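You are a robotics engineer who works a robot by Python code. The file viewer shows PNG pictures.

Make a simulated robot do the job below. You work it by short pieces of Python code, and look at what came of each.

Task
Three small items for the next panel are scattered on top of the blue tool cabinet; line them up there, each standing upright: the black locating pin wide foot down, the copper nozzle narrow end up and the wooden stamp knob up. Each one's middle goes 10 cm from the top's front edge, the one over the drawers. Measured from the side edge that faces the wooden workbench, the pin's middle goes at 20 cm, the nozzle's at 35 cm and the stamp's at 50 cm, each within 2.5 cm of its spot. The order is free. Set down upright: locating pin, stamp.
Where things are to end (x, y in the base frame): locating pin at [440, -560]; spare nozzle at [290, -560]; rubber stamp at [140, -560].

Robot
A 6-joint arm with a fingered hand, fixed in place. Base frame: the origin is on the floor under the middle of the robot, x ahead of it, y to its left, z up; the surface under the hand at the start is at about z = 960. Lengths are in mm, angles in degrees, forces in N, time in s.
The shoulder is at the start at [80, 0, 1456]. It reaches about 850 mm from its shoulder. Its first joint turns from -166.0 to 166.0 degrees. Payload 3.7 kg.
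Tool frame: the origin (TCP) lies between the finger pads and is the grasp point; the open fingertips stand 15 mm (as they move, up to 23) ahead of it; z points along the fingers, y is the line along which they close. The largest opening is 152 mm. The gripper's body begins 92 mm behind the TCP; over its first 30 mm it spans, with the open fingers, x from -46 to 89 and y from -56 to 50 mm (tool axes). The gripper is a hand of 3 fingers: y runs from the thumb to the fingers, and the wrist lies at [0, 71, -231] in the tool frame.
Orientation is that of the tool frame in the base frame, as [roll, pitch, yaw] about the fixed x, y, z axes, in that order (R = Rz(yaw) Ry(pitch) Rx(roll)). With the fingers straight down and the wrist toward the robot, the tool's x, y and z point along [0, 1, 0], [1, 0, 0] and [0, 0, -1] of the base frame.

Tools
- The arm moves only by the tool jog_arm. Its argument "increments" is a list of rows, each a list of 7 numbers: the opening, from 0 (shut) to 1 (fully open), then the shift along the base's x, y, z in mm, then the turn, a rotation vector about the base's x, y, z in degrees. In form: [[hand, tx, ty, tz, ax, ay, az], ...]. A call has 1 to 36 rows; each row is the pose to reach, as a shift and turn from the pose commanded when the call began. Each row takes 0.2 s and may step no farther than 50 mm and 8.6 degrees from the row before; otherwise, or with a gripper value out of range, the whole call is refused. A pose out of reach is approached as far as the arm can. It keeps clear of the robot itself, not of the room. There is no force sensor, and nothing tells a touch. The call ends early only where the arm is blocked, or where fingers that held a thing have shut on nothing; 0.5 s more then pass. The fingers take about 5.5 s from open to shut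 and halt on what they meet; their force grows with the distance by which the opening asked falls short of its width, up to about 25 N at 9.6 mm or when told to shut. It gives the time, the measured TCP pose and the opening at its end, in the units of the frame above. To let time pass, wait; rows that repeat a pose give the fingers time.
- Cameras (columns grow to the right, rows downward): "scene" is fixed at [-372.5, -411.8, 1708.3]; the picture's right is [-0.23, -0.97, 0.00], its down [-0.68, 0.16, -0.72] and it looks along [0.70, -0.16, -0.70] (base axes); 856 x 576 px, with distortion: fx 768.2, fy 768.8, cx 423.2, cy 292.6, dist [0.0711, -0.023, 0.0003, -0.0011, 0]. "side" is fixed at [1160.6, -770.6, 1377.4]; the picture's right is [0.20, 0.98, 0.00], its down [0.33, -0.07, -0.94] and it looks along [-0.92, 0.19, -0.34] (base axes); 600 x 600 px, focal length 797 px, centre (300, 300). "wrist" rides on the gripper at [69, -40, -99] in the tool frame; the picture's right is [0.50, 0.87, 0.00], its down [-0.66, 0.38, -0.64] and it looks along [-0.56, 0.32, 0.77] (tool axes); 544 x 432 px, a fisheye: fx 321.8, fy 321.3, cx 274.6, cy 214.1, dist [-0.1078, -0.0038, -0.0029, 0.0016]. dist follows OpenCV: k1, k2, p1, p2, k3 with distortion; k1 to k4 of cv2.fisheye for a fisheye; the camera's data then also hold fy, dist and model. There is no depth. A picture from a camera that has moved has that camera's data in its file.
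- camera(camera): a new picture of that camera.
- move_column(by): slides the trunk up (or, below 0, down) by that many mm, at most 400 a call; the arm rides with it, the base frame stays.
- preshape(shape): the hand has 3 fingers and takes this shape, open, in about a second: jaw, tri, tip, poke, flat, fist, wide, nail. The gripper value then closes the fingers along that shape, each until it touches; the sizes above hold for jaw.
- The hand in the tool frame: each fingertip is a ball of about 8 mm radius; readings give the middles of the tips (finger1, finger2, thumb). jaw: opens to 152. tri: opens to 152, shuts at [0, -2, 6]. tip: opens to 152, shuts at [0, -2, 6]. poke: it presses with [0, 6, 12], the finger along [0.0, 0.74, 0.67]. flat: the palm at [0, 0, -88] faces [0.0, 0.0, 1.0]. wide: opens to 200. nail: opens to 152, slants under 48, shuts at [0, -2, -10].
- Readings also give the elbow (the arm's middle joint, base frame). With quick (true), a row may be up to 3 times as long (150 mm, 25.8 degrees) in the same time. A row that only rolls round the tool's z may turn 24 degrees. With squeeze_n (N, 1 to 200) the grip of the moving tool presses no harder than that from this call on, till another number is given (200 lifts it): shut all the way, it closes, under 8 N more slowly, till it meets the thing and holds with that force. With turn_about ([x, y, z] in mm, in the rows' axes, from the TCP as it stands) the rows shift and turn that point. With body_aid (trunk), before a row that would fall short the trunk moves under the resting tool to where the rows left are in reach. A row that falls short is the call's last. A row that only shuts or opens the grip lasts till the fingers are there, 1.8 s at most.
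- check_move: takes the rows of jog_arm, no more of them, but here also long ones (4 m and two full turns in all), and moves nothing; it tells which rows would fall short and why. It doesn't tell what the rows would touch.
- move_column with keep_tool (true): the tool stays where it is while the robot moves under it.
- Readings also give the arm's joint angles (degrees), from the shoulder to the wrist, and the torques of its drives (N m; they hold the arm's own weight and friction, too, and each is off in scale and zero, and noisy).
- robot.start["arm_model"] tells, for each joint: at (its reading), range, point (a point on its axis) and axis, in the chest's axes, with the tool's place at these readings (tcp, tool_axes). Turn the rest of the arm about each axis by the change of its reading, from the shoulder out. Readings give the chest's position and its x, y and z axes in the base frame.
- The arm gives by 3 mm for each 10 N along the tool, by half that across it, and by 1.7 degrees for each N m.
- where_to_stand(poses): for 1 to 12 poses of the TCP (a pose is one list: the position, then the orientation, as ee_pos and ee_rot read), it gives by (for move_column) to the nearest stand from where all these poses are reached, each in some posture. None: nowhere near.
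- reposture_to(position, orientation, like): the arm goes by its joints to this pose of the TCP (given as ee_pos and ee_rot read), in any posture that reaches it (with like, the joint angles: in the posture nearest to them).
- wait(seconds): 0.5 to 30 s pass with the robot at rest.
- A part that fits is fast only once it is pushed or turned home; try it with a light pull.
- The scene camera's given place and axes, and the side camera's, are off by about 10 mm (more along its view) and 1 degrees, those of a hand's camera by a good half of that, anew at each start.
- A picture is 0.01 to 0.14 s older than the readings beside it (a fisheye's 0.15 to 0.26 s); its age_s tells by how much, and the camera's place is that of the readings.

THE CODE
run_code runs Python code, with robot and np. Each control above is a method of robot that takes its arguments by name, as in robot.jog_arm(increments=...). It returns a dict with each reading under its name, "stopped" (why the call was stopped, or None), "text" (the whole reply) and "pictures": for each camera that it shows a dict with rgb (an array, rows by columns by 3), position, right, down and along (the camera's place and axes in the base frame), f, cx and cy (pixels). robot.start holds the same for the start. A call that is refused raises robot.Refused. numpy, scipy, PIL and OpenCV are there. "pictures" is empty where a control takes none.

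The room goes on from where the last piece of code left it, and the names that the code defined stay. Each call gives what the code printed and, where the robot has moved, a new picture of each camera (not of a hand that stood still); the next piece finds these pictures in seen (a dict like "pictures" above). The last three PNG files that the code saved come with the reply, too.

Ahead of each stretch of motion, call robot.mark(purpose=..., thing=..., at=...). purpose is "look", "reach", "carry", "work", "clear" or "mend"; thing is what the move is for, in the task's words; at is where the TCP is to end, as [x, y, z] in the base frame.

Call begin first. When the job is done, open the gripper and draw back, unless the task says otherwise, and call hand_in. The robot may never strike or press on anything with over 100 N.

Request:
begin()

```text
The code runs in /workdir/runs/start0.
time_s: 0.0
ee_pos: [261.9, -538.8, 1159.2]
ee_rot: [-179.9, 0.0, 90.0]
opening: 152.0
shape: jaw
fingertips: [[73.2, 42.1, 6.0], [-73.3, 41.0, 6.1], [-0.4, -84.6, 6.1]]
joint angles: [64.9, 69.8, 0.0, 32.0, -40.0, -115.0, -78.1]
joint torques: [0.1, 17.32, -0.4, 4.24, -0.5, -0.16, 0.01]
elbow: [221.6, -302.3, 1369.9]
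trunk travel left (down, up): [-817.0, 23.0]
chest position: [0.4, -0.9, 1455.7]
chest axes: [[1.0, 0.0, 0.0], [0.0, 1.0, 0.0002], [0.0, -0.0002, 1.0]]
at 0 s; pictures: scene, wrist, side
```

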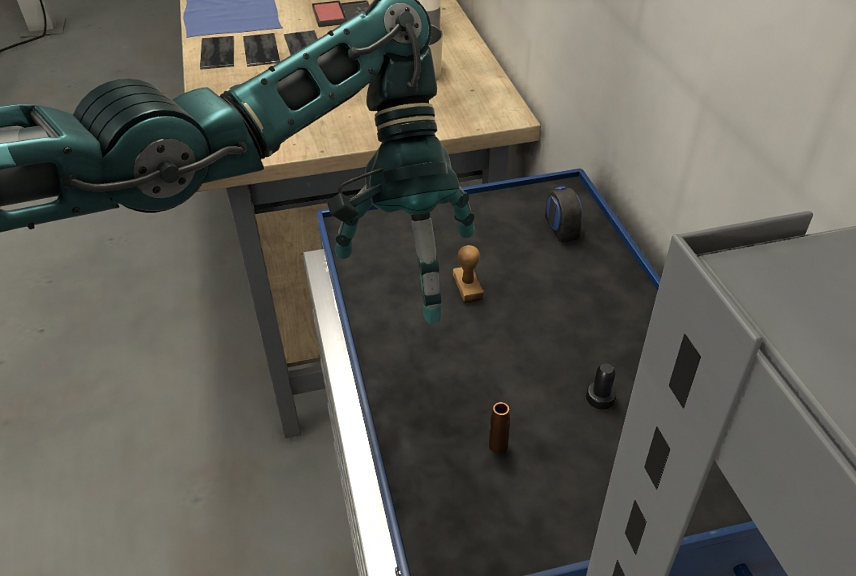

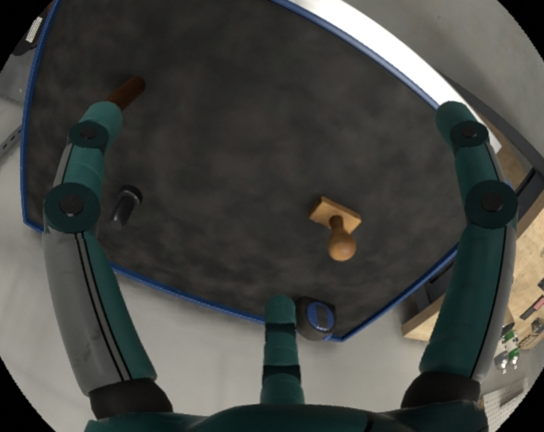

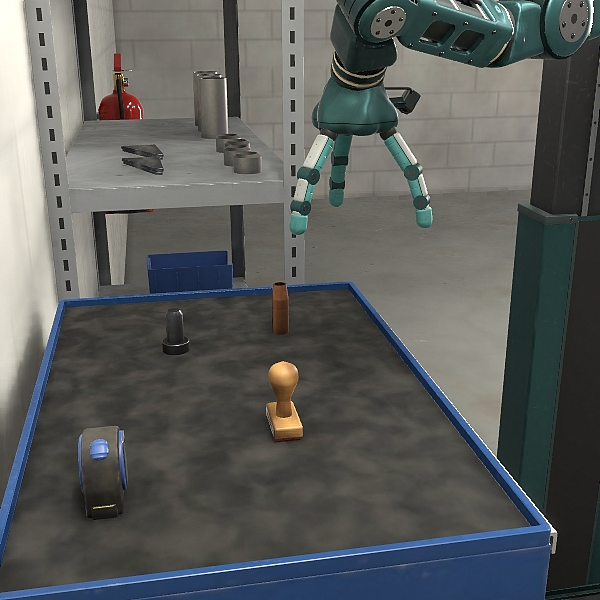

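```python
import cv2, pickle
from PIL import Image
S=robot.start
print(S.keys())
print(S['text'])
print(S['arm_model'])
P0=S['pictures']
for k,p in P0.items():
    print(k,{a:(b if a!='rgb' else b.shape) for a,b in p.items()})
def crop(p,box,s,name,gain=1.0):
    im=p['rgb'] if isinstance(p,dict) else p
    x0,y0,x1,y1=box
    c=im[y0:y1,x0:x1]
    c=cv2.resize(c,None,fx=s,fy=s,interpolation=cv2.INTER_CUBIC)
    if gain!=1: c=(255*(c/255.)**(1/gain)).astype(np.uint8)
    Image.fromarray(c).save(name)
    return c
crop(P0['scene'],(420,220,640,470),4,'a.png',1.4)
crop(P0['side'],(140,260,340,460),5,'b.png',1.4)
crop(P0['wrist'],(0,0,544,432),2,'c.png',1.4)
```

```text
dict_keys(['stopped', 'text', 'time_s', 'ee_pos', 'ee_rot', 'opening', 'shape', 'fingertips', 'joint angles', 'joint torques', 'elbow', 'trunk travel left (down, up)', 'chest position', 'chest axes', 'pictures', 'arm_model'])
time_s: 0.0
ee_pos: [261.9, -538.8, 1159.2]
ee_rot: [-179.9, 0.0, 90.0]
opening: 152.0
shape: jaw
fingertips: [[73.2, 42.1, 6.0], [-73.3, 41.0, 6.1], [-0.4, -84.6, 6.1]]
joint angles: [64.9, 69.8, 0.0, 32.0, -40.0, -115.0, -78.1]
joint torques: [0.1, 17.32, -0.4, 4.24, -0.5, -0.16, 0.01]
elbow: [221.6, -302.3, 1369.9]
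trunk travel left (down, up): [-817.0, 23.0]
chest position: [0.4, -0.9, 1455.7]
chest axes: [[1.0, 0.0, 0.0], [0.0, 1.0, 0.0002], [0.0, -0.0002, 1.0]]
{'at': [64.91, 69.77, 0.0, 31.99, -39.97, -115.02, -78.08], 'range': [[-164.0, 164.0], [-66.0, 124.0], [0.0, 0.0], [2.0, 147.0], [-164.0, 164.0], [-115.0, 55.0], [-172.0, 172.0]], 'point': [[80.0, 0.3, 98.3], [80.0, 0.3, 0.1], [120.7, -86.7, -35.3], [221.0, -300.7, -85.0], [258.8, -381.4, -102.3], [332.6, -539.2, -66.0], [287.7, -539.2, -119.6]], 'axis': [[0.0, -0.0002, -1.0], [-0.9056, -0.4241, 0.0001], [0.0, 0.0, 0.0], [-0.9056, -0.4241, 0.0001], [0.4152, -0.8866, 0.2039], [-0.7495, -0.2064, 0.629], [-0.6428, -0.0002, -0.7661]], 'slides': [False, False, False, False, False, False, False], 'tcp': [261.9, -539.3, -296.6], 'tool_axes': [[0.0, 1.0, -0.0003], [1.0, 0.0, 0.0], [0.0, -0.0003, -1.0]]}
scene {'position': array([-372.5, -411.8, 1708.3]), 'right': array([-0.2269, -0.9739,  0.    ]), 'down': array([-0.677 ,  0.1577, -0.7189]), 'along': array([ 0.7002, -0.1631, -0.6951]), 'f': 768.2, 'cx': 423.2, 'cy': 292.6, 'fy': 768.8, 'dist': array([ 0.0711, -0.023 ,  0.0003, -0.0011,  0.    ]), 'model': 'radial', 'age_s': 0.049, 'rgb': (576, 856, 3)}
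wrist {'position': array([ 222.4, -471.1, 1260.1]), 'right': array([8.658e-01, 5.003e-01, 5.000e-04]), 'down': array([ 0.3829, -0.6635,  0.6428]), 'along': array([ 0.3219, -0.5564, -0.7661]), 'f': 321.8, 'cx': 274.6, 'cy': 214.1, 'fy': 321.3, 'dist': array([-0.1078, -0.0038, -0.0029,  0.0016]), 'model': 'fisheye', 'age_s': 0.22, 'rgb': (432, 544, 3)}
side {'position': array([1160.6, -770.6, 1377.4]), 'right': array([0.1976, 0.9803, 0.    ]), 'down': array([ 0.3307, -0.0667, -0.9414]), 'along': array([-0.9228,  0.186 , -0.3374]), 'f': 796.8, 'cx': 300.0, 'cy': 300.0, 'age_s': 0.023, 'rgb': (600, 600, 3)}
at 0 s; pictures: a.png, b.png, c.png
```

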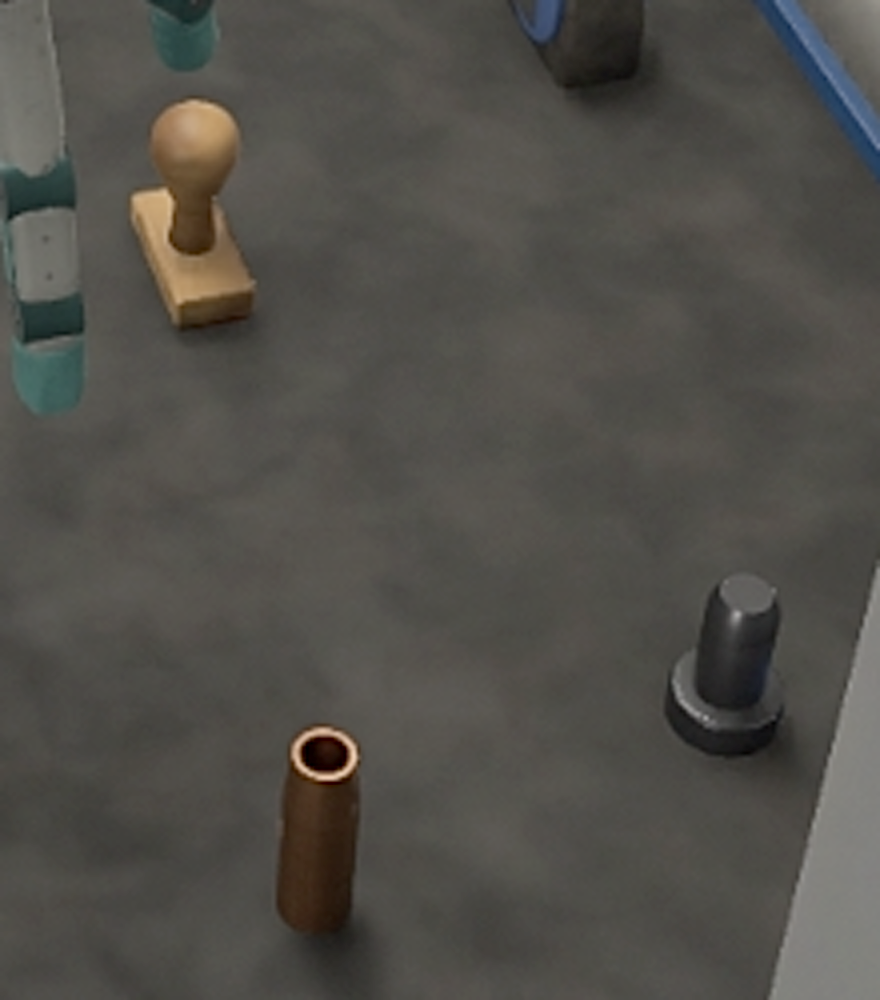

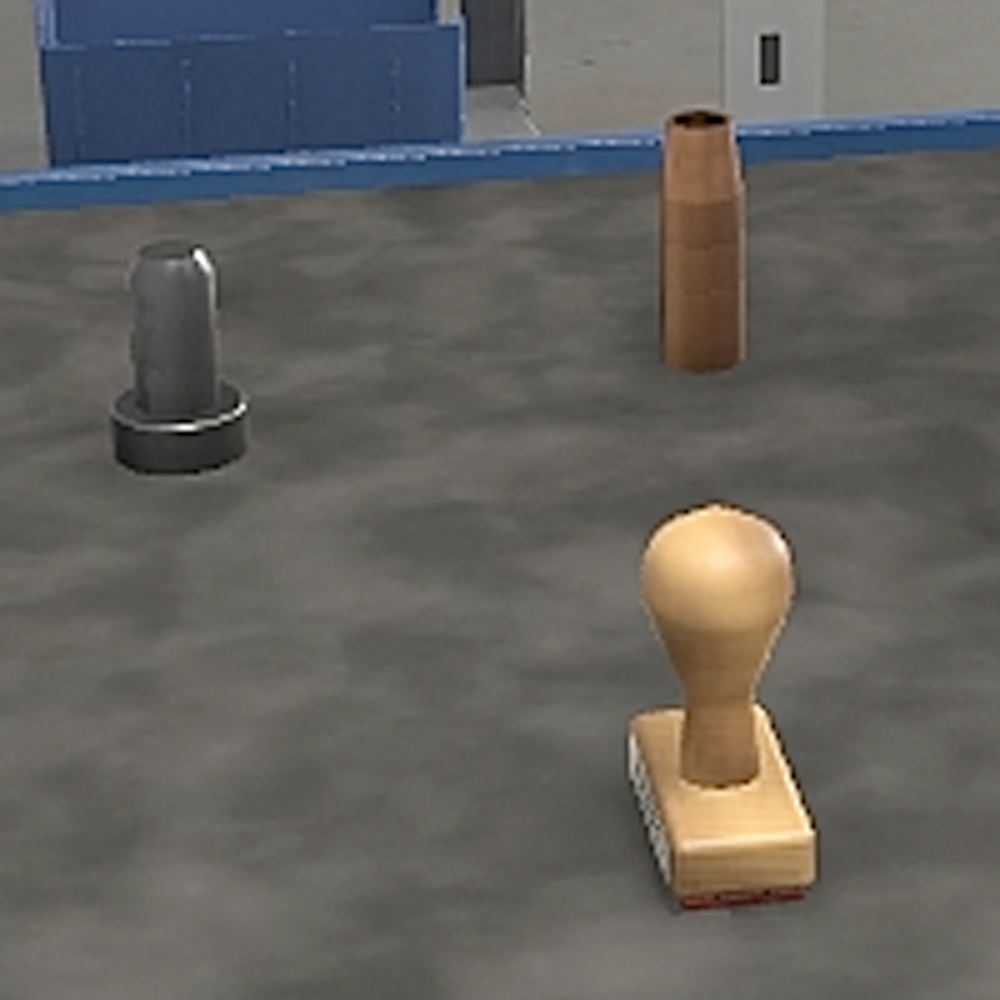

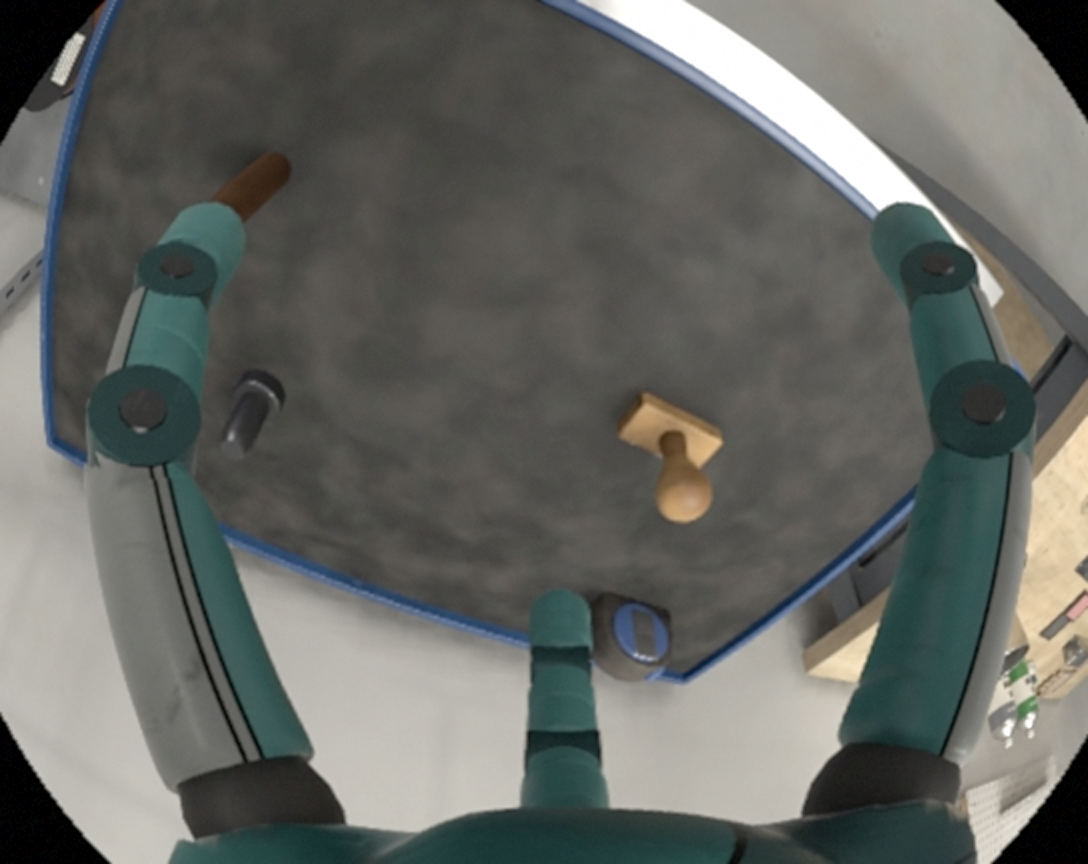

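```python
from scipy.spatial.transform import Rotation as Rot
from scipy.optimize import least_squares
def camR(p): return np.array([p['right'],p['down'],p['along']])
def proj(p,X):
    X=np.atleast_2d(np.array(X,float)); c=(X-p['position'])@camR(p).T
    fx=p['f']; fy=p.get('fy',fx); m=p.get('model')
    if m=='fisheye':
        r=np.hypot(c[:,0],c[:,1]); th=np.arctan2(r,c[:,2]); k=p['dist']
        td=th*(1+k[0]*th**2+k[1]*th**4+k[2]*th**6+k[3]*th**8)
        x=c[:,0]/r*td; y=c[:,1]/r*td
    else:
        x=c[:,0]/c[:,2]; y=c[:,1]/c[:,2]
        if m=='radial':
            k1,k2,p1,p2,k3=p['dist']; r2=x*x+y*y; g=1+k1*r2+k2*r2**2+k3*r2**3
            x,y=x*g+2*p1*x*y+p2*(r2+2*x*x), y*g+p1*(r2+2*y*y)+2*p2*x*y
    return np.c_[fx*x+p['cx'],fy*y+p['cy']]
def ray(p,uv):
    R=camR(p)
    f=lambda a: proj(p,p['position']+100*np.array([a[0],a[1],1])@R)[0]-np.array(uv)
    a=least_squares(f,[(uv[0]-p['cx'])/p['f'],(uv[1]-p['cy'])/p['f']]).x
    d=np.array([a[0],a[1],1])@R
    return d/np.linalg.norm(d)
def onz(p,uv,z):
    d=ray(p,uv); return p['position']+d*(z-p['position'][2])/d[2]
def tri(obs):
    A=np.zeros((3,3));b=np.zeros(3)
    for p,uv in obs:
        d=ray(p,uv);M=np.eye(3)-np.outer(d,d);A+=M;b+=M@p['position']
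    X=np.linalg.solve(A,b)
    return X,[np.round(proj(p,X)[0]-uv,1) for p,uv in obs]
def tiles(items,name,half=16,s=10,cols=4,gain=1.4):
    T=[]
    for p,(u,v) in items:
        im=np.pad(p['rgb'],((half,half),(half,half),(0,0)))
        iu,iv=int(round(u)),int(round(v))
        c=im[iv:iv+2*half,iu:iu+2*half]
        c=cv2.resize(c,None,fx=s,fy=s,interpolation=cv2.INTER_CUBIC)
        c=np.ascontiguousarray((255*(c/255.)**(1/gain)).astype(np.uint8))
        x=int((u-iu+half+.5)*s);y=int((v-iv+half+.5)*s)
        cv2.drawMarker(c,(x,y),(255,0,0),cv2.MARKER_CROSS,12,1)
        cv2.putText(c,f"{u:.1f},{v:.1f}",(3,14),0,.5,(255,255,0),1)
        c[-1]=255;c[:,-1]=255
        T.append(c)
    while len(T)%cols:T.append(T[0]*0)
    Image.fromarray(np.vstack([np.hstack(T[i:i+cols]) for i in range(0,len(T),cols)])).save(name)
sc,sd,wr=P0['scene'],P0['side'],P0['wrist']
def toolR(r): return Rot.from_euler('xyz',r['ee_rot'],degrees=True).as_matrix()
def tips(r): return np.array(r['ee_pos'])+np.array(r['fingertips'])@toolR(r).T
T0=tips(S);print(T0)
for p in (sc,sd,wr): print(proj(p,T0))
tiles([(p,uv) for p in (sc,sd,wr) for uv in proj(p,T0)],'a.png',half=25,s=7,cols=3)
tiles([(sc,(320,213)),(sc,(582,170)),(sd,(352,283)),(sd,(60,301)),(sd,(550,529)),(wr,(24,222)),(wr,(342,340)),(sd,(555,533))],'b.png')
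```

```text
[[ 303.98946391 -465.6        1153.12653081]
 [ 302.88929105 -612.1        1153.02845083]
 [ 177.28948235 -539.2        1153.24766407]]
[[333.60198954 232.8779798 ]
 [459.25476894 215.24851468]
 [422.54739819 299.13530249]]
[[412.00272804 220.14252857]
 [287.46516385 226.25098266]
 [325.26857386 199.35971241]]
[[454.42854163 113.30342694]
 [273.08991896 306.31518448]
 [ 94.98816463 114.18325804]]
at 0 s; pictures: a.png, b.png
```

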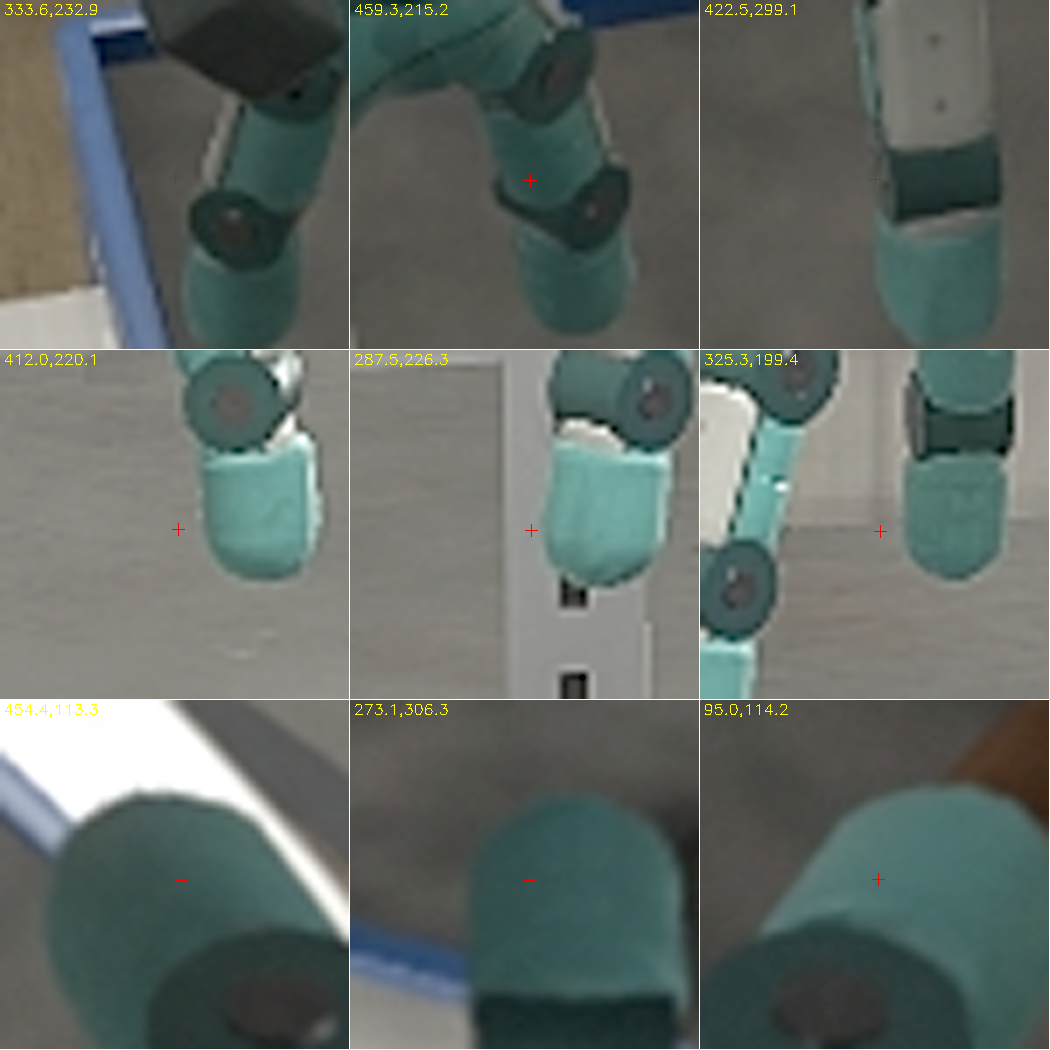

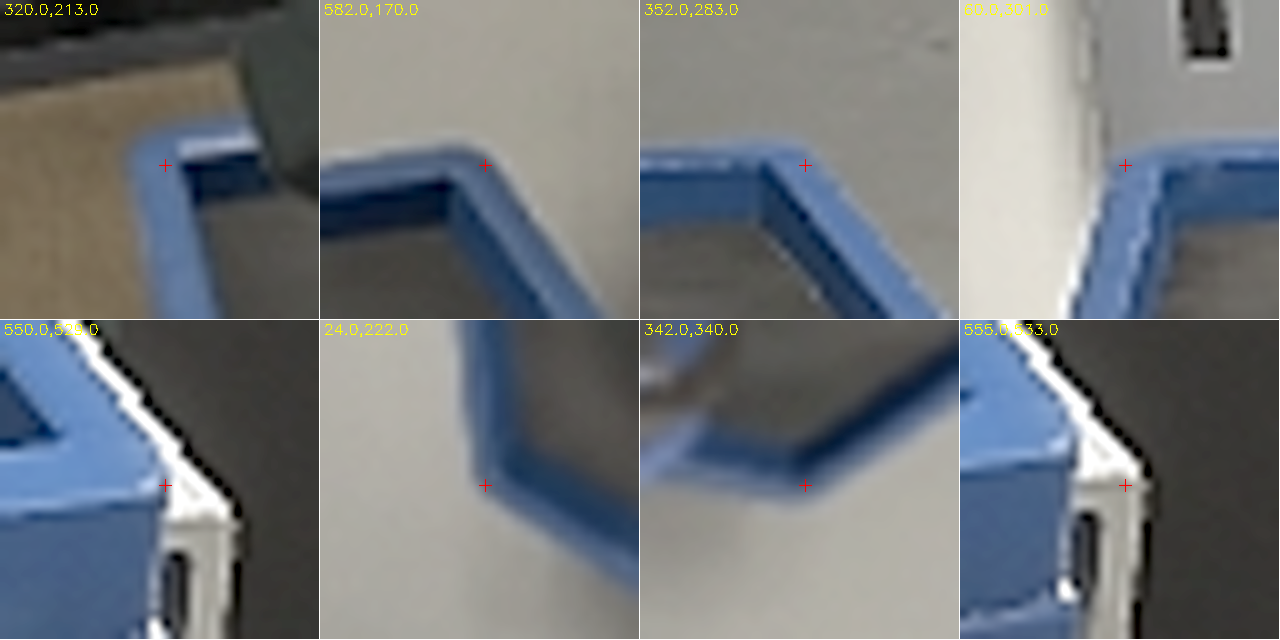

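```python
def adj(p,d):
    q=dict(p);R=Rot.from_rotvec(np.radians(d[3:6])).as_matrix()
    q['position']=p['position']+d[:3]
    for k in('right','down','along'):q[k]=R@p[k]
    return q
def adjw(p,d):
    R=camR(p)
    return adj(p,np.r_[d[:3]@R,d[3:6]@R])
known=[('scene',sc,T0[0],(342.9,250.3),1),('scene',sc,T0[1],(465.9,229.9),1),('scene',sc,T0[2],(431.8,315.2),1),
('side',sd,T0[0],(424,219.8),1),('side',sd,T0[1],(297.8,226.4),1),('side',sd,T0[2],(335.9,199.7),1),
('wrist',wr,T0[0],(451,116.2),3),('wrist',wr,T0[1],(279.8,308.2),3),('wrist',wr,T0[2],(104.6,116.8),3)]
free={'noz':[('scene',sc,(500.6,408)),('side',sd,(279.5,283.3))],
'pin':[('scene',sc,(606,367.75)),('side',sd,(173.5,309.5)),('wrist',wr,(116,223.5))],
'knob':[('scene',sc,(468.5,255.3)),('side',sd,(283.1,375.1)),('wrist',wr,(341.5,246.5))]}
corn=[[('scene',sc,(321.4,213)),('side',sd,(539.5,524.5))],[('scene',sc,(578.5,171.2)),('wrist',wr,(341.3,339.7))],[('side',sd,(347.8,283))],[('side',sd,(63.8,301.5)),('wrist',wr,(25.7,221))]]
def C(n,p,x=None):
    x=CAL if x is None else x
    return adj(p,x[0:6]) if n=='scene' else adj(p,x[6:12]) if n=='side' else adjw(p,x[12:18])
def corners(x):
    ax,ay,z,L,W,a=x[18:24];u=np.array([np.cos(a),np.sin(a),0]);v=np.array([-np.sin(a),np.cos(a),0]);A=np.array([ax,ay,z])
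    return [A,A-W*v,A-L*u,A-L*u-W*v]
def res(x):
    r=[x[0:3]/10,x[3:6]/1,x[6:9]/10,x[9:12]/1,x[12:15]/5,x[15:18]/.6]
    for n,p,X,uv,s in known:r.append((proj(C(n,p,x),X)[0]-uv)/s)
    for X,o in zip(corners(x),corn):
        for n,p,uv in o:r.append((proj(C(n,p,x),X)[0]-uv)/.7)
    for i,(k,o) in enumerate(free.items()):
        for n,p,uv in o:r.append((proj(C(n,p,x),x[24+3*i:27+3*i])[0]-uv)/.7)
    return np.concatenate(r)
def fit():
    global CAL
    x0=np.r_[np.zeros(18),635,-465,970,680,440,0,np.concatenate([tri([(p,uv) for n,p,uv in o])[0] for o in free.values()])]
    s=least_squares(res,x0,x_scale='jac');CAL=s.x
    sig=np.sqrt(np.diag(np.linalg.inv(s.jac.T@s.jac)))
    print(CAL[:24].reshape(-1,6));print(s.fun[18:])
    for i,k in enumerate(free):print(k,CAL[24+3*i:27+3*i],sig[24+3*i:27+3*i])
np.set_printoptions(precision=2,suppress=True,linewidth=150)
fit()
csc,csd,cwr=C('scene',sc),C('side',sd),C('wrist',wr)
print(corners(CAL))
```

```text
[[  -4.26    4.29    9.38    0.87   -1.16   -0.46]
 [ -10.45    0.02   -3.     -0.15    0.06    0.6 ]
 [  -3.06   -0.14   -4.07    0.12    0.22    0.32]
 [ 628.2  -466.32  968.72  656.64  440.54    0.  ]]
[-0.26  0.26  0.25  0.68  0.08 -0.75 -0.01  0.37  0.05 -0.05 -0.03 -0.49  0.93  0.17 -0.8  -0.96 -0.44  0.2  -0.3  -0.08 -0.04 -0.04  0.2  -0.03
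  0.05  0.23 -0.22  0.07  0.09  0.03  0.22 -0.27 -0.13  0.02 -0.15 -0.02  0.11  0.23  0.3   0.07  0.05  0.34  0.04 -0.31 -0.01  0.01 -0.1  -0.22]
noz [ 133.7  -606.31 1030.43] [1.55 1.1  1.3 ]
pin [ 170.86 -751.06 1016.28] [1.6  1.47 1.32]
knob [ 406.97 -647.74 1022.18] [1.67 1.16 1.18]
[array([ 628.2 , -466.32,  968.72]), array([ 630.07, -906.86,  968.72]), array([ -28.43, -469.11,  968.72]), array([ -26.57, -909.64,  968.72])]
at 0 s; pictures: none, as the robot has not moved
```

```python
NOZ,PIN,KNB=CAL[24:27].copy(),CAL[27:30].copy(),CAL[30:33].copy()
def sdp(x,y):return (140+x/5-.5,260+y/5-.5)
def scp(x,y):return (420+x/4-.5,220+y/4-.5)
def onplane(p,uv,X):
    n=X-p['position'];n[2]=0;n/=np.linalg.norm(n);d=ray(p,uv)
    Y=p['position']+d*((X-p['position'])@n)/(d@n)
    return np.round([np.cross(n,Y-X)[2],Y[2]],1)
print('nozzle',[onplane(csd,sdp(*a),NOZ) for a in[(666,120),(735,118),(660,195),(745,195),(664,358),(746,358)]])
print('pin',[onplane(csd,sdp(*a),PIN) for a in[(141,250),(200,250),(131,280),(216,278),(136,405),(220,403),(111,408),(248,404),(114,450),(248,447)]])
print('stamp',[onplane(csd,sdp(*a),KNB) for a in[(717,505),(642,578),(795,578),(662,640),(777,640),(686,705),(753,705),(681,772),(759,772)]])
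print('noz scene',[onplane(csc,scp(*a),NOZ) for a in[(291,754),(358,754),(277,900),(353,903)]])
print('pin scene',[onplane(csc,scp(*a),PIN) for a in[(665,705),(782,712)]])
# stamp base corners
for z in(974,976,978):
    print(z,[onz(csd,sdp(*a),z)[:2] for a in[(630,716),(765,705),(675,843),(816,833)]],[onz(csc,scp(*a),z)[:2] for a in[(254,287),(177,303),(131,195)]])
print(onz(csd,sdp(680,909),960),onz(csd,sdp(805,898),960))
cs=corners(CAL)
print('mat',onplane(csd,(347.6,288),cs[2]),onplane(csd,(64.8,306.8),cs[3]),onplane(csc,(578.2,175.8),cs[1]))
print('tape',tri([(csc,(563,190)),(csd,(103,432))]))
print('shelf post',[onz(csc,(675,237),z) for z in (1300,1400,1450,1500)],[ (csd['position']+ray(csd,(303,200))*t) for t in(1200,1300,1400)])
```

```text
nozzle [array([   9.1, 1030.2]), array([  -9.7, 1030.6]), array([  11.1, 1008.6]), array([ -12.2, 1008.3]), array([ 10.7, 960.5]), array([-12.1, 960.1])]
pin [array([   7.6, 1016.8]), array([  -7.4, 1015.9]), array([  10.7, 1008.8]), array([ -11.1, 1007.9]), array([ 11.4, 973.8]), array([-10.3, 972.8]), array([ 17.9, 973.4]), array([-17.6, 972. ]), array([ 17.9, 961.5]), array([-17. , 959.8])]
stamp [array([   0. , 1038.8]), array([  15.8, 1022.4]), array([ -16., 1022.]), array([  11.8, 1008.1]), array([ -12.2, 1007.8]), array([  7., 993.]), array([ -7.1, 992.7]), array([  8.3, 977.2]), array([ -8.2, 977. ])]
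noz scene [array([   9.2, 1029. ]), array([  -9.4, 1031.9]), array([ 10.6, 960.1]), array([-11.8, 962.5])]
pin scene [array([ 17. , 957.7]), array([-17.7, 967.5])]
974 [array([ 371.71, -661.8 ]), array([ 372.2 , -631.79]), array([ 430.  , -661.11]), array([ 431.42, -631.81])] [array([ 380.11, -662.36]), array([ 379.1 , -633.79]), array([ 438.81, -633.18])]
976 [array([ 375.6 , -662.35]), array([ 376.09, -632.48]), array([ 433.6 , -661.66]), array([ 435.01, -632.51])] [array([ 378.07, -661.67]), array([ 377.06, -633.18]), array([ 436.62, -632.57])]
978 [array([ 379.49, -662.89]), array([ 379.97, -633.18]), array([ 437.19, -662.2 ]), array([ 438.6, -633.2])] [array([ 376.04, -660.99]), array([ 375.03, -632.58]), array([ 434.42, -631.96])]
[ 432.6  -660.67  960.  ] [ 433.1  -634.49  960.  ]
mat [ -0.1 960.3] [ -0.5 960.2] [ -0.4 959.4]
tape (array([ 508.  , -825.27, 1029.54]), [array([ 0.1, -0. ]), array([0.2, 0.1])])
shelf post [array([  71.54, -726.96, 1300.  ]), array([ -35.79, -650.47, 1400.  ]), array([ -89.46, -612.23, 1450.  ]), array([-143.13, -573.99, 1500.  ])] [array([   0.18, -547.5 , 1114.01]), array([ -95.65, -528.91, 1092.31]), array([-191.49, -510.32, 1070.61])]
at 0 s; pictures: none, as the robot has not moved
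```

```python
AM=S['arm_model']
def fk(q):
    R=np.array(AM['tool_axes']).T;t=np.array(AM['tcp'])
    for i in range(6,-1,-1):
        if i==2:continue
        a=np.array(AM['axis'][i]);Q=Rot.from_rotvec(a/np.linalg.norm(a)*np.radians(q[i]-AM['at'][i])).as_matrix();p=np.array(AM['point'][i])
        t=p+Q@(t-p);R=Q@R
    return t+np.array(S['chest position']),R
def ik(pos,yaw,q0=None):
    Rt=Rot.from_euler('xyz',[180,0,yaw],degrees=True).as_matrix()
    def f(q):
        t,R=fk(q);return np.r_[t-pos,300*Rot.from_matrix(R@Rt.T).as_rotvec(),q[2]]
    s=least_squares(f,AM['at'] if q0 is None else q0);return s.x.round(0),round(s.cost,2)
pts=[(134,-606,1065),(134,-606,1005),(290,-560,1005),(290,-560,1080),(407,-648,1080),(407,-648,1025),(140,-560,1025),(140,-560,1090),(171,-751,1060),(171,-751,1000),(440,-560,1000),(440,-560,1110)]
for yaw in(90,120,150,180):
    print(yaw)
    for p in pts:print('  ',p,*ik(np.array(p),yaw))
    print(robot.where_to_stand(poses=[list(p)+[180,0,yaw] for p in pts])['text'])
```

```text
90
   (134, -606, 1065) [ 78.  69.   0.  14. -39. -89. -76.] 303.04
   (134, -606, 1005) [ 79.  64.  -0.  14. -39. -84. -72.] 755.8
   (290, -560, 1005) [ 64.  64.   0.  14. -35. -92. -60.] 981.67
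   (290, -560, 1080) [ 63.  71.   0.  14. -36. -99. -64.] 378.33
   (407, -648, 1080) [ 59.  73.   0.  14. -34. -92. -57.] 8505.53
   (407, -648, 1025) [ 59.  68.  -0.  14. -33. -88. -55.] 9927.16
   (140, -560, 1025) [ 77.  65.  -0.  14. -39. -89. -73.] 0.4
   (140, -560, 1090) [  77.   59.   -0.   41.  -41. -106.  -86.] 0.0
   (171, -751, 1060) [ 78.  71.  -0.  14. -39. -78. -71.] 9974.96
   (171, -751, 1000) [ 78.  66.   0.  14. -39. -74. -68.] 11957.0
   (440, -560, 1000) [ 53.  66.  -0.  14. -31. -92. -50.] 5556.11
   (440, -560, 1110) [  52.   75.   -0.   14.  -32. -102.  -55.] 3550.76
by: None
120
   (134, -606, 1065) [  79.   63.   -0.   27.  -39.  -78. -104.] 0.0
   (134, -606, 1005) [ 79.  63.   0.  14. -41. -67. -95.] 70.41
   (290, -560, 1005) [ 63.  63.   0.  14. -41. -76. -83.] 162.43
   (290, -560, 1080) [ 63.  70.   0.  14. -40. -84. -88.] 0.04
   (407, -648, 1080) [ 58.  72.   0.  14. -40. -77. -81.] 5463.69
   (407, -648, 1025) [ 58.  67.   0.  14. -41. -72. -78.] 6707.6
   (140, -560, 1025) [  77.   47.   -0.   52.  -38.  -86. -109.] 0.0
   (140, -560, 1090) [  77.   49.   -0.   62.  -38.  -96. -116.] 0.0
   (171, -751, 1060) [ 79.  70.   0.  14. -41. -62. -95.] 6605.5
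   (171, -751, 1000) [ 79.  65.   0.  14. -43. -57. -91.] 8368.03
   (440, -560, 1000) [ 52.  65.   0.  14. -40. -78. -72.] 3299.57
   (440, -560, 1110) [ 51.  74.   0.  14. -39. -87. -79.] 1720.53
by: None
150
   (134, -606, 1065) [  81.   51.   -0.   52.  -25.  -72. -140.] 0.0
   (134, -606, 1005) [  81.   52.    0.   38.  -28.  -60. -133.] 0.0
   (290, -560, 1005) [  64.   53.   -0.   34.  -35.  -67. -116.] 0.0
   (290, -560, 1080) [  64.   53.    0.   52.  -33.  -81. -126.] 0.0
   (407, -648, 1080) [  59.   71.    0.   14.  -39.  -60. -106.] 3058.52
   (407, -648, 1025) [  59.   66.   -0.   14.  -41.  -55. -102.] 4077.43
   (140, -560, 1025) [  79.   40.    0.   66.  -26.  -75. -140.] 0.0
   (140, -560, 1090) [  79.   43.    0.   74.  -25.  -86. -144.] 0.0
   (171, -751, 1060) [  80.   69.    0.   14.  -33.  -45. -124.] 4324.28
   (171, -751, 1000) [  80.   64.    0.   14.  -36.  -40. -120.] 5865.44
   (440, -560, 1000) [ 52.  64.   0.  14. -42. -61. -96.] 1509.82
   (440, -560, 1110) [  52.   73.    0.   14.  -39.  -71. -104.] 478.32
by: None
180
   (134, -606, 1065) [  84.   48.    0.   59.   -4.  -67. -174.] 0.0
   (134, -606, 1005) [  84.   47.   -0.   48.   -4.  -55. -173.] 0.0
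   (290, -560, 1005) [  67.   45.    0.   51.  -17.  -60. -153.] 0.0
   (290, -560, 1080) [  67.   47.    0.   64.  -15.  -74. -157.] 0.0
   (407, -648, 1080) [  61.   71.    0.   14.  -25.  -45. -139.] 1721.35
   (407, -648, 1025) [  61.   66.   -0.   14.  -28.  -39. -135.] 2546.02
   (140, -560, 1025) [  83.   37.    0.   72.   -5.  -69. -173.] 0.0
   (140, -560, 1090) [  83.   41.    0.   80.   -5.  -80. -174.] 0.0
   (171, -751, 1060) [  82.   69.    0.   14.   -8.  -35. -168.] 3374.96
   (171, -751, 1000) [  83.   64.   -0.   14.   -9.  -29. -166.] 4794.16
   (440, -560, 1000) [  54.   63.   -0.   14.  -32.  -44. -127.] 562.14
   (440, -560, 1110) [  54.   73.    0.   14.  -28.  -55. -134.] 35.39
by: None
at 0 s; pictures: scene, wrist, side
```

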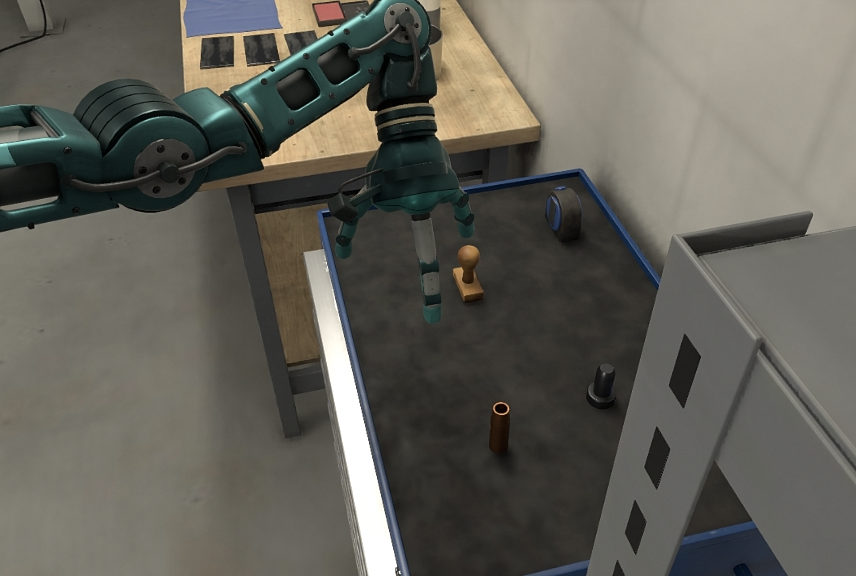

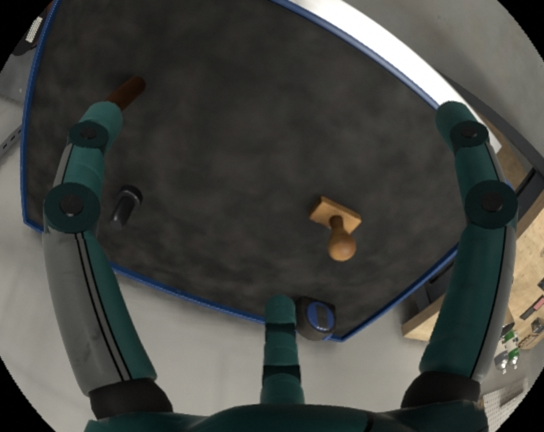

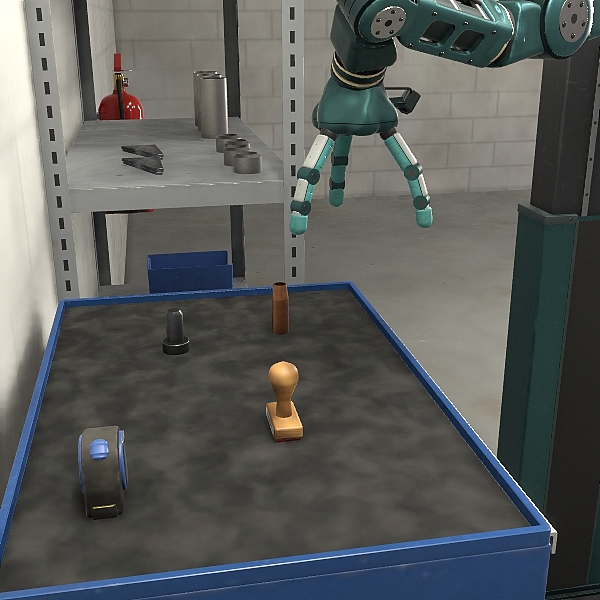

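```python
def ori(yaw,tilt=0,az=-90):
    # tool z leans by tilt toward azimuth az
    d=np.array([np.cos(np.radians(az)),np.sin(np.radians(az)),0])
    ax=np.cross([0,0,-1],d)
    return Rot.from_rotvec(ax*np.radians(tilt))*Rot.from_euler('xyz',[180,0,yaw],degrees=True)
def ik(pos,R,col=0,q0=(70,60,0,50,-25,-70,-140)):
    Rt=R.as_matrix()
    def f(q):
        t,R=fk(q);return np.r_[t+[0,0,col]-np.array(pos),300*Rot.from_matrix(R@Rt.T).as_rotvec(),q[2]]
    s=least_squares(f,q0);return s.x.round(0),round(s.cost,2)
print('nozzle')
for yaw in(140,150,160,170):
    print(yaw,ik((134,-606,1159),ori(yaw)),ik((290,-560,1009),ori(yaw),-150),ik((290,-560,1090),ori(yaw),-150))
print('stamp')
for yaw in(160,170,180):
  for t in(16,18,20,22):
    print(yaw,t,ik((405,-644,1033),ori(yaw,t,-63),-200),ik((138,-556,1033),ori(yaw,t,-63),-200))
print('pin')
for yaw in(165,170,175):
  for t in(21,22,23,24):
    print(yaw,t,ik((170.5,-747,1008),ori(yaw,t,-83),-250))
```

```text
nozzle
140 (array([  80.,   58.,   -0.,   57.,  -30.,  -88., -136.]), np.float64(0.0)) (array([  63.,   60.,    0.,   54.,  -36.,  -95., -123.]), np.float64(0.0)) (array([  63.,   67.,   -0.,   56.,  -37., -102., -128.]), np.float64(0.0))
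150 (array([  81.,   57.,   -0.,   62.,  -24.,  -86., -146.]), np.float64(0.0)) (array([  64.,   57.,   -0.,   60.,  -32.,  -92., -132.]), np.float64(0.0)) (array([  64.,   65.,    0.,   62.,  -33., -100., -137.]), np.float64(0.0))
160 (array([  82.,   55.,   -0.,   65.,  -18.,  -84., -156.]), np.float64(0.0)) (array([  65.,   55.,    0.,   64.,  -27.,  -89., -142.]), np.float64(0.0)) (array([  65.,   63.,   -0.,   66.,  -27.,  -98., -146.]), np.float64(0.0))
170 (array([  83.,   54.,   -0.,   67.,  -11.,  -82., -165.]), np.float64(0.0)) (array([  66.,   54.,   -0.,   68.,  -21.,  -87., -151.]), np.float64(0.0)) (array([  66.,   62.,    0.,   69.,  -21.,  -96., -155.]), np.float64(0.0))
stamp
160 16 (array([  58.,   83.,   -0.,   14.,  -38.,  -58., -115.]), np.float64(10.71)) (array([  83.,   45.,   -0.,  102.,  -13.,  -96., -156.]), np.float64(0.0))
160 18 (array([  58.,   79.,   -0.,   21.,  -37.,  -60., -116.]), np.float64(0.0)) (array([  83.,   44.,   -0.,  104.,  -12.,  -95., -156.]), np.float64(0.0))
160 20 (array([  58.,   74.,   -0.,   33.,  -36.,  -63., -119.]), np.float64(0.0)) (array([  84.,   43.,   -0.,  106.,  -12.,  -94., -155.]), np.float64(0.0))
160 22 (array([  58.,   70.,   -0.,   39.,  -36.,  -64., -120.]), np.float64(0.0)) (array([  84.,   41.,   -0.,  107.,  -11.,  -93., -154.]), np.float64(0.0))
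170 16 (array([  59.,   78.,   -0.,   25.,  -31.,  -58., -130.]), np.float64(0.0)) (array([  84.,   44.,   -0.,  103.,   -6.,  -94., -164.]), np.float64(0.0))
170 18 (array([  59.,   73.,   -0.,   34.,  -30.,  -60., -131.]), np.float64(0.0)) (array([  85.,   43.,    0.,  105.,   -5.,  -93., -164.]), np.float64(0.0))
170 20 (array([  59.,   70.,   -0.,   41.,  -30.,  -61., -132.]), np.float64(0.0)) (array([  85.,   42.,   -0.,  107.,   -4.,  -92., -163.]), np.float64(0.0))
170 22 (array([  59.,   67.,   -0.,   46.,  -30.,  -62., -132.]), np.float64(0.0)) (array([  86.,   41.,    0.,  108.,   -4.,  -90., -162.]), np.float64(0.0))
180 16 (array([  60.,   73.,    0.,   34.,  -23.,  -57., -144.]), np.float64(0.0)) (array([  86.,   44.,   -0.,  104.,    2.,  -93., -172.]), np.float64(0.0))
180 18 (array([  60.,   70.,    0.,   41.,  -23.,  -59., -145.]), np.float64(0.0)) (array([  86.,   43.,    0.,  106.,    2.,  -92., -172.]), np.float64(0.0))
180 20 (array([  60.,   68.,   -0.,   46.,  -23.,  -59., -145.]), np.float64(0.0)) (array([  87.,   41.,    0.,  107.,    3.,  -90., -171.]), np.float64(0.0))
180 22 (array([  60.,   65.,    0.,   50.,  -23.,  -59., -145.]), np.float64(0.0)) (array([  87.,   40.,    0.,  109.,    4.,  -89., -171.]), np.float64(0.0))
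pin
165 21 (array([  81.,   84.,   -0.,   14.,  -25.,  -41., -142.]), np.float64(0.65))
165 22 (array([  81.,   79.,    0.,   23.,  -23.,  -45., -145.]), np.float64(0.0))
165 23 (array([  81.,   77.,    0.,   29.,  -22.,  -47., -146.]), np.float64(0.0))
165 24 (array([  81.,   74.,   -0.,   33.,  -22.,  -48., -146.]), np.float64(0.0))
170 21 (array([  81.,   81.,   -0.,   19.,  -19.,  -42., -152.]), np.float64(0.0))
170 22 (array([  81.,   77.,   -0.,   27.,  -18.,  -45., -153.]), np.float64(0.0))
170 23 (array([  81.,   75.,   -0.,   31.,  -17.,  -46., -154.]), np.float64(0.0))
170 24 (array([  81.,   73.,    0.,   35.,  -17.,  -47., -154.]), np.float64(0.0))
175 21 (array([  82.,   79.,   -0.,   24.,  -13.,  -43., -161.]), np.float64(0.0))
175 22 (array([  82.,   76.,    0.,   29.,  -12.,  -45., -161.]), np.float64(0.0))
175 23 (array([  82.,   74.,   -0.,   33.,  -12.,  -46., -162.]), np.float64(0.0))
175 24 (array([  82.,   73.,   -0.,   36.,  -12.,  -47., -162.]), np.float64(0.0))
at 0 s; pictures: none, as the robot has not moved
```

```python
from scipy.special import comb
LOG=[]
cur=S; CMDp=np.array(S['ee_pos']); CMDR=ori(90); CMDg=1.0
def bez(P,n=400):
    P=np.array(P,float);k=len(P)-1;t=np.linspace(0,1,n)[:,None]
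    return sum(comb(k,i)*t**i*(1-t)**(k-i)*P[i] for i in range(k+1))
def plan(ctrl,R=None,g=None,n=12,rot_span=(0,1),g_span=(0,1)):
    R=CMDR if R is None else R; g=CMDg if g is None else g
    B=bez([CMDp]+list(ctrl));L=np.r_[0,np.cumsum(np.linalg.norm(np.diff(B,axis=0),axis=1))]
    rv=(R*CMDR.inv()).as_rotvec(degrees=True);rows=[]
    for i in range(1,n+1):
        t=i/n;s=.5-.5*np.cos(np.pi*t)
        p=np.array([np.interp(s*L[-1],L,B[:,j]) for j in range(3)])
        a=np.clip((t-rot_span[0])/(rot_span[1]-rot_span[0]),0,1);a=.5-.5*np.cos(np.pi*a)
        b=np.clip((t-g_span[0])/(g_span[1]-g_span[0]),0,1)
        rows.append([float(CMDg+(g-CMDg)*b)]+list(map(float,p-CMDp))+list(map(float,rv*a)))
    return rows
def show(r):
    print({k:r[k] for k in('stopped','time_s','ee_pos','ee_rot','opening','fingertips','joint angles','joint torques','chest position')})
def go(rows,**kw):
    global cur,CMDp,CMDR,CMDg
    r=robot.jog_arm(increments=rows,**kw);cur=r
    CMDp=CMDp+np.array(rows[-1][1:4]);CMDR=Rot.from_rotvec(rows[-1][4:7],degrees=True)*CMDR;CMDg=rows[-1][0]
    print(r['text']);print('cmd',CMDp,CMDR.as_euler('xyz',degrees=True))
    return r
def snap():
    P={k:robot.camera(camera=k)['pictures'][k] for k in('scene','side','wrist')}
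    LOG.append((cur,P));return P
rows=plan([(133.7,-606.3,1159.2)],ori(160),66/152,n=14,g_span=(0,.85))
ck=robot.check_move(increments=rows);print(ck['text'])
```

```text
every row is in reach
fingertips at the last pose, as now bent (base frame): [[80.0, -543.0, 1153.0], [217.0, -593.0, 1153.0], [105.0, -686.0, 1153.0]]
at 0 s; pictures: scene, wrist, side
```

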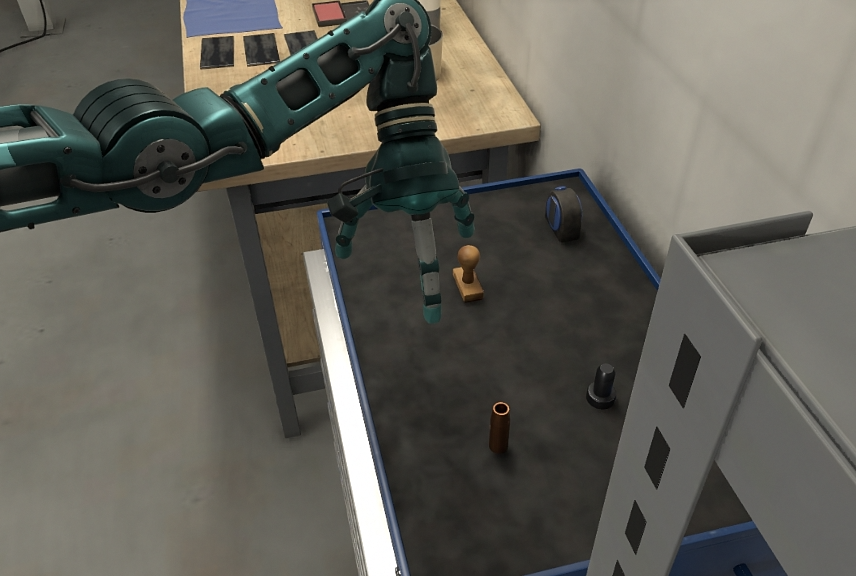

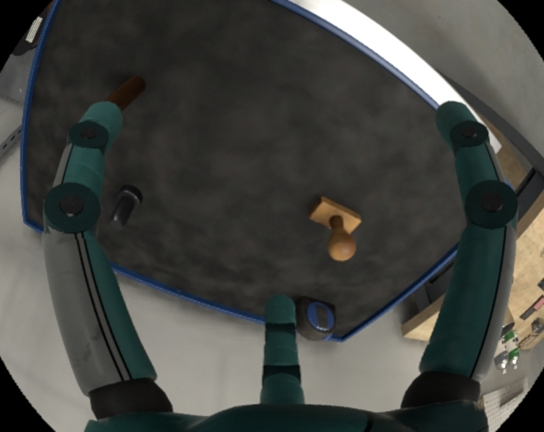

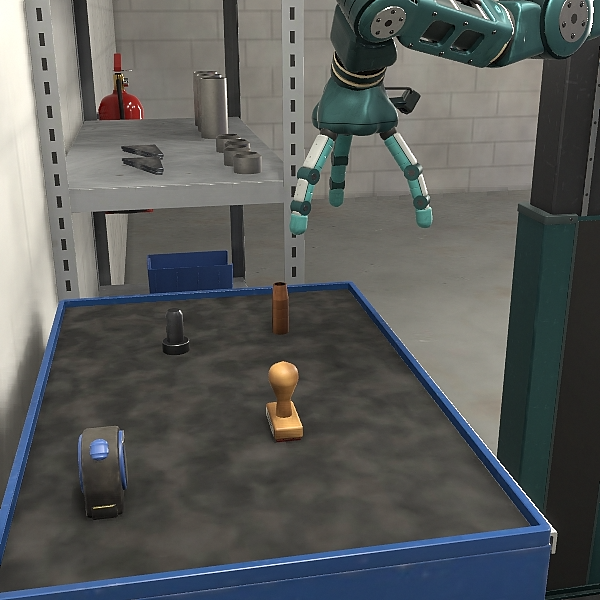

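```python
robot.mark(purpose="reach",thing="copper nozzle",at=[133.7,-606.3,1009])
go(rows)
P1=snap();r1=cur;T1=tips(cur)
tiles([(P1[n],uv) for n in P1 for uv in proj(C(n,P1[n]),np.vstack([T1,NOZ]))],'a.png',half=22,s=7,cols=4)
tiles([(P1['wrist'],uv) for uv in proj(C('wrist',P1['wrist']),[NOZ,PIN,KNB])],'b.png',half=22,s=8,cols=3)
```

```text
time_s: 3.3
ee_pos: [133.2, -606.3, 1159.1]
ee_rot: [179.8, -0.3, 159.8]
opening: 63.4
shape: jaw
fingertips: [[33.8, 19.9, 5.3], [-34.3, 19.9, 5.8], [0.0, -40.6, 5.8]]
joint angles: [81.7, 55.6, 0.0, 63.7, -18.1, -83.4, -155.4]
joint torques: [1.02, 17.66, -0.63, 3.7, -0.26, 0.55, 0.13]
elbow: [122.6, -298.4, 1292.5]
joints allow a turn about the tool's z of: [50.0, -10.0]
trunk travel left (down, up): [-817.0, 23.0]
chest position: [0.5, -0.8, 1455.7]
chest axes: [[1.0, 0.0, -0.0001], [0.0, 1.0, 0.0002], [0.0001, -0.0002, 1.0]]
cmd [ 133.7 -606.3 1159.2] [180.   0. 160.]
at 3 s; pictures: scene, wrist, side, a.png, b.png
```

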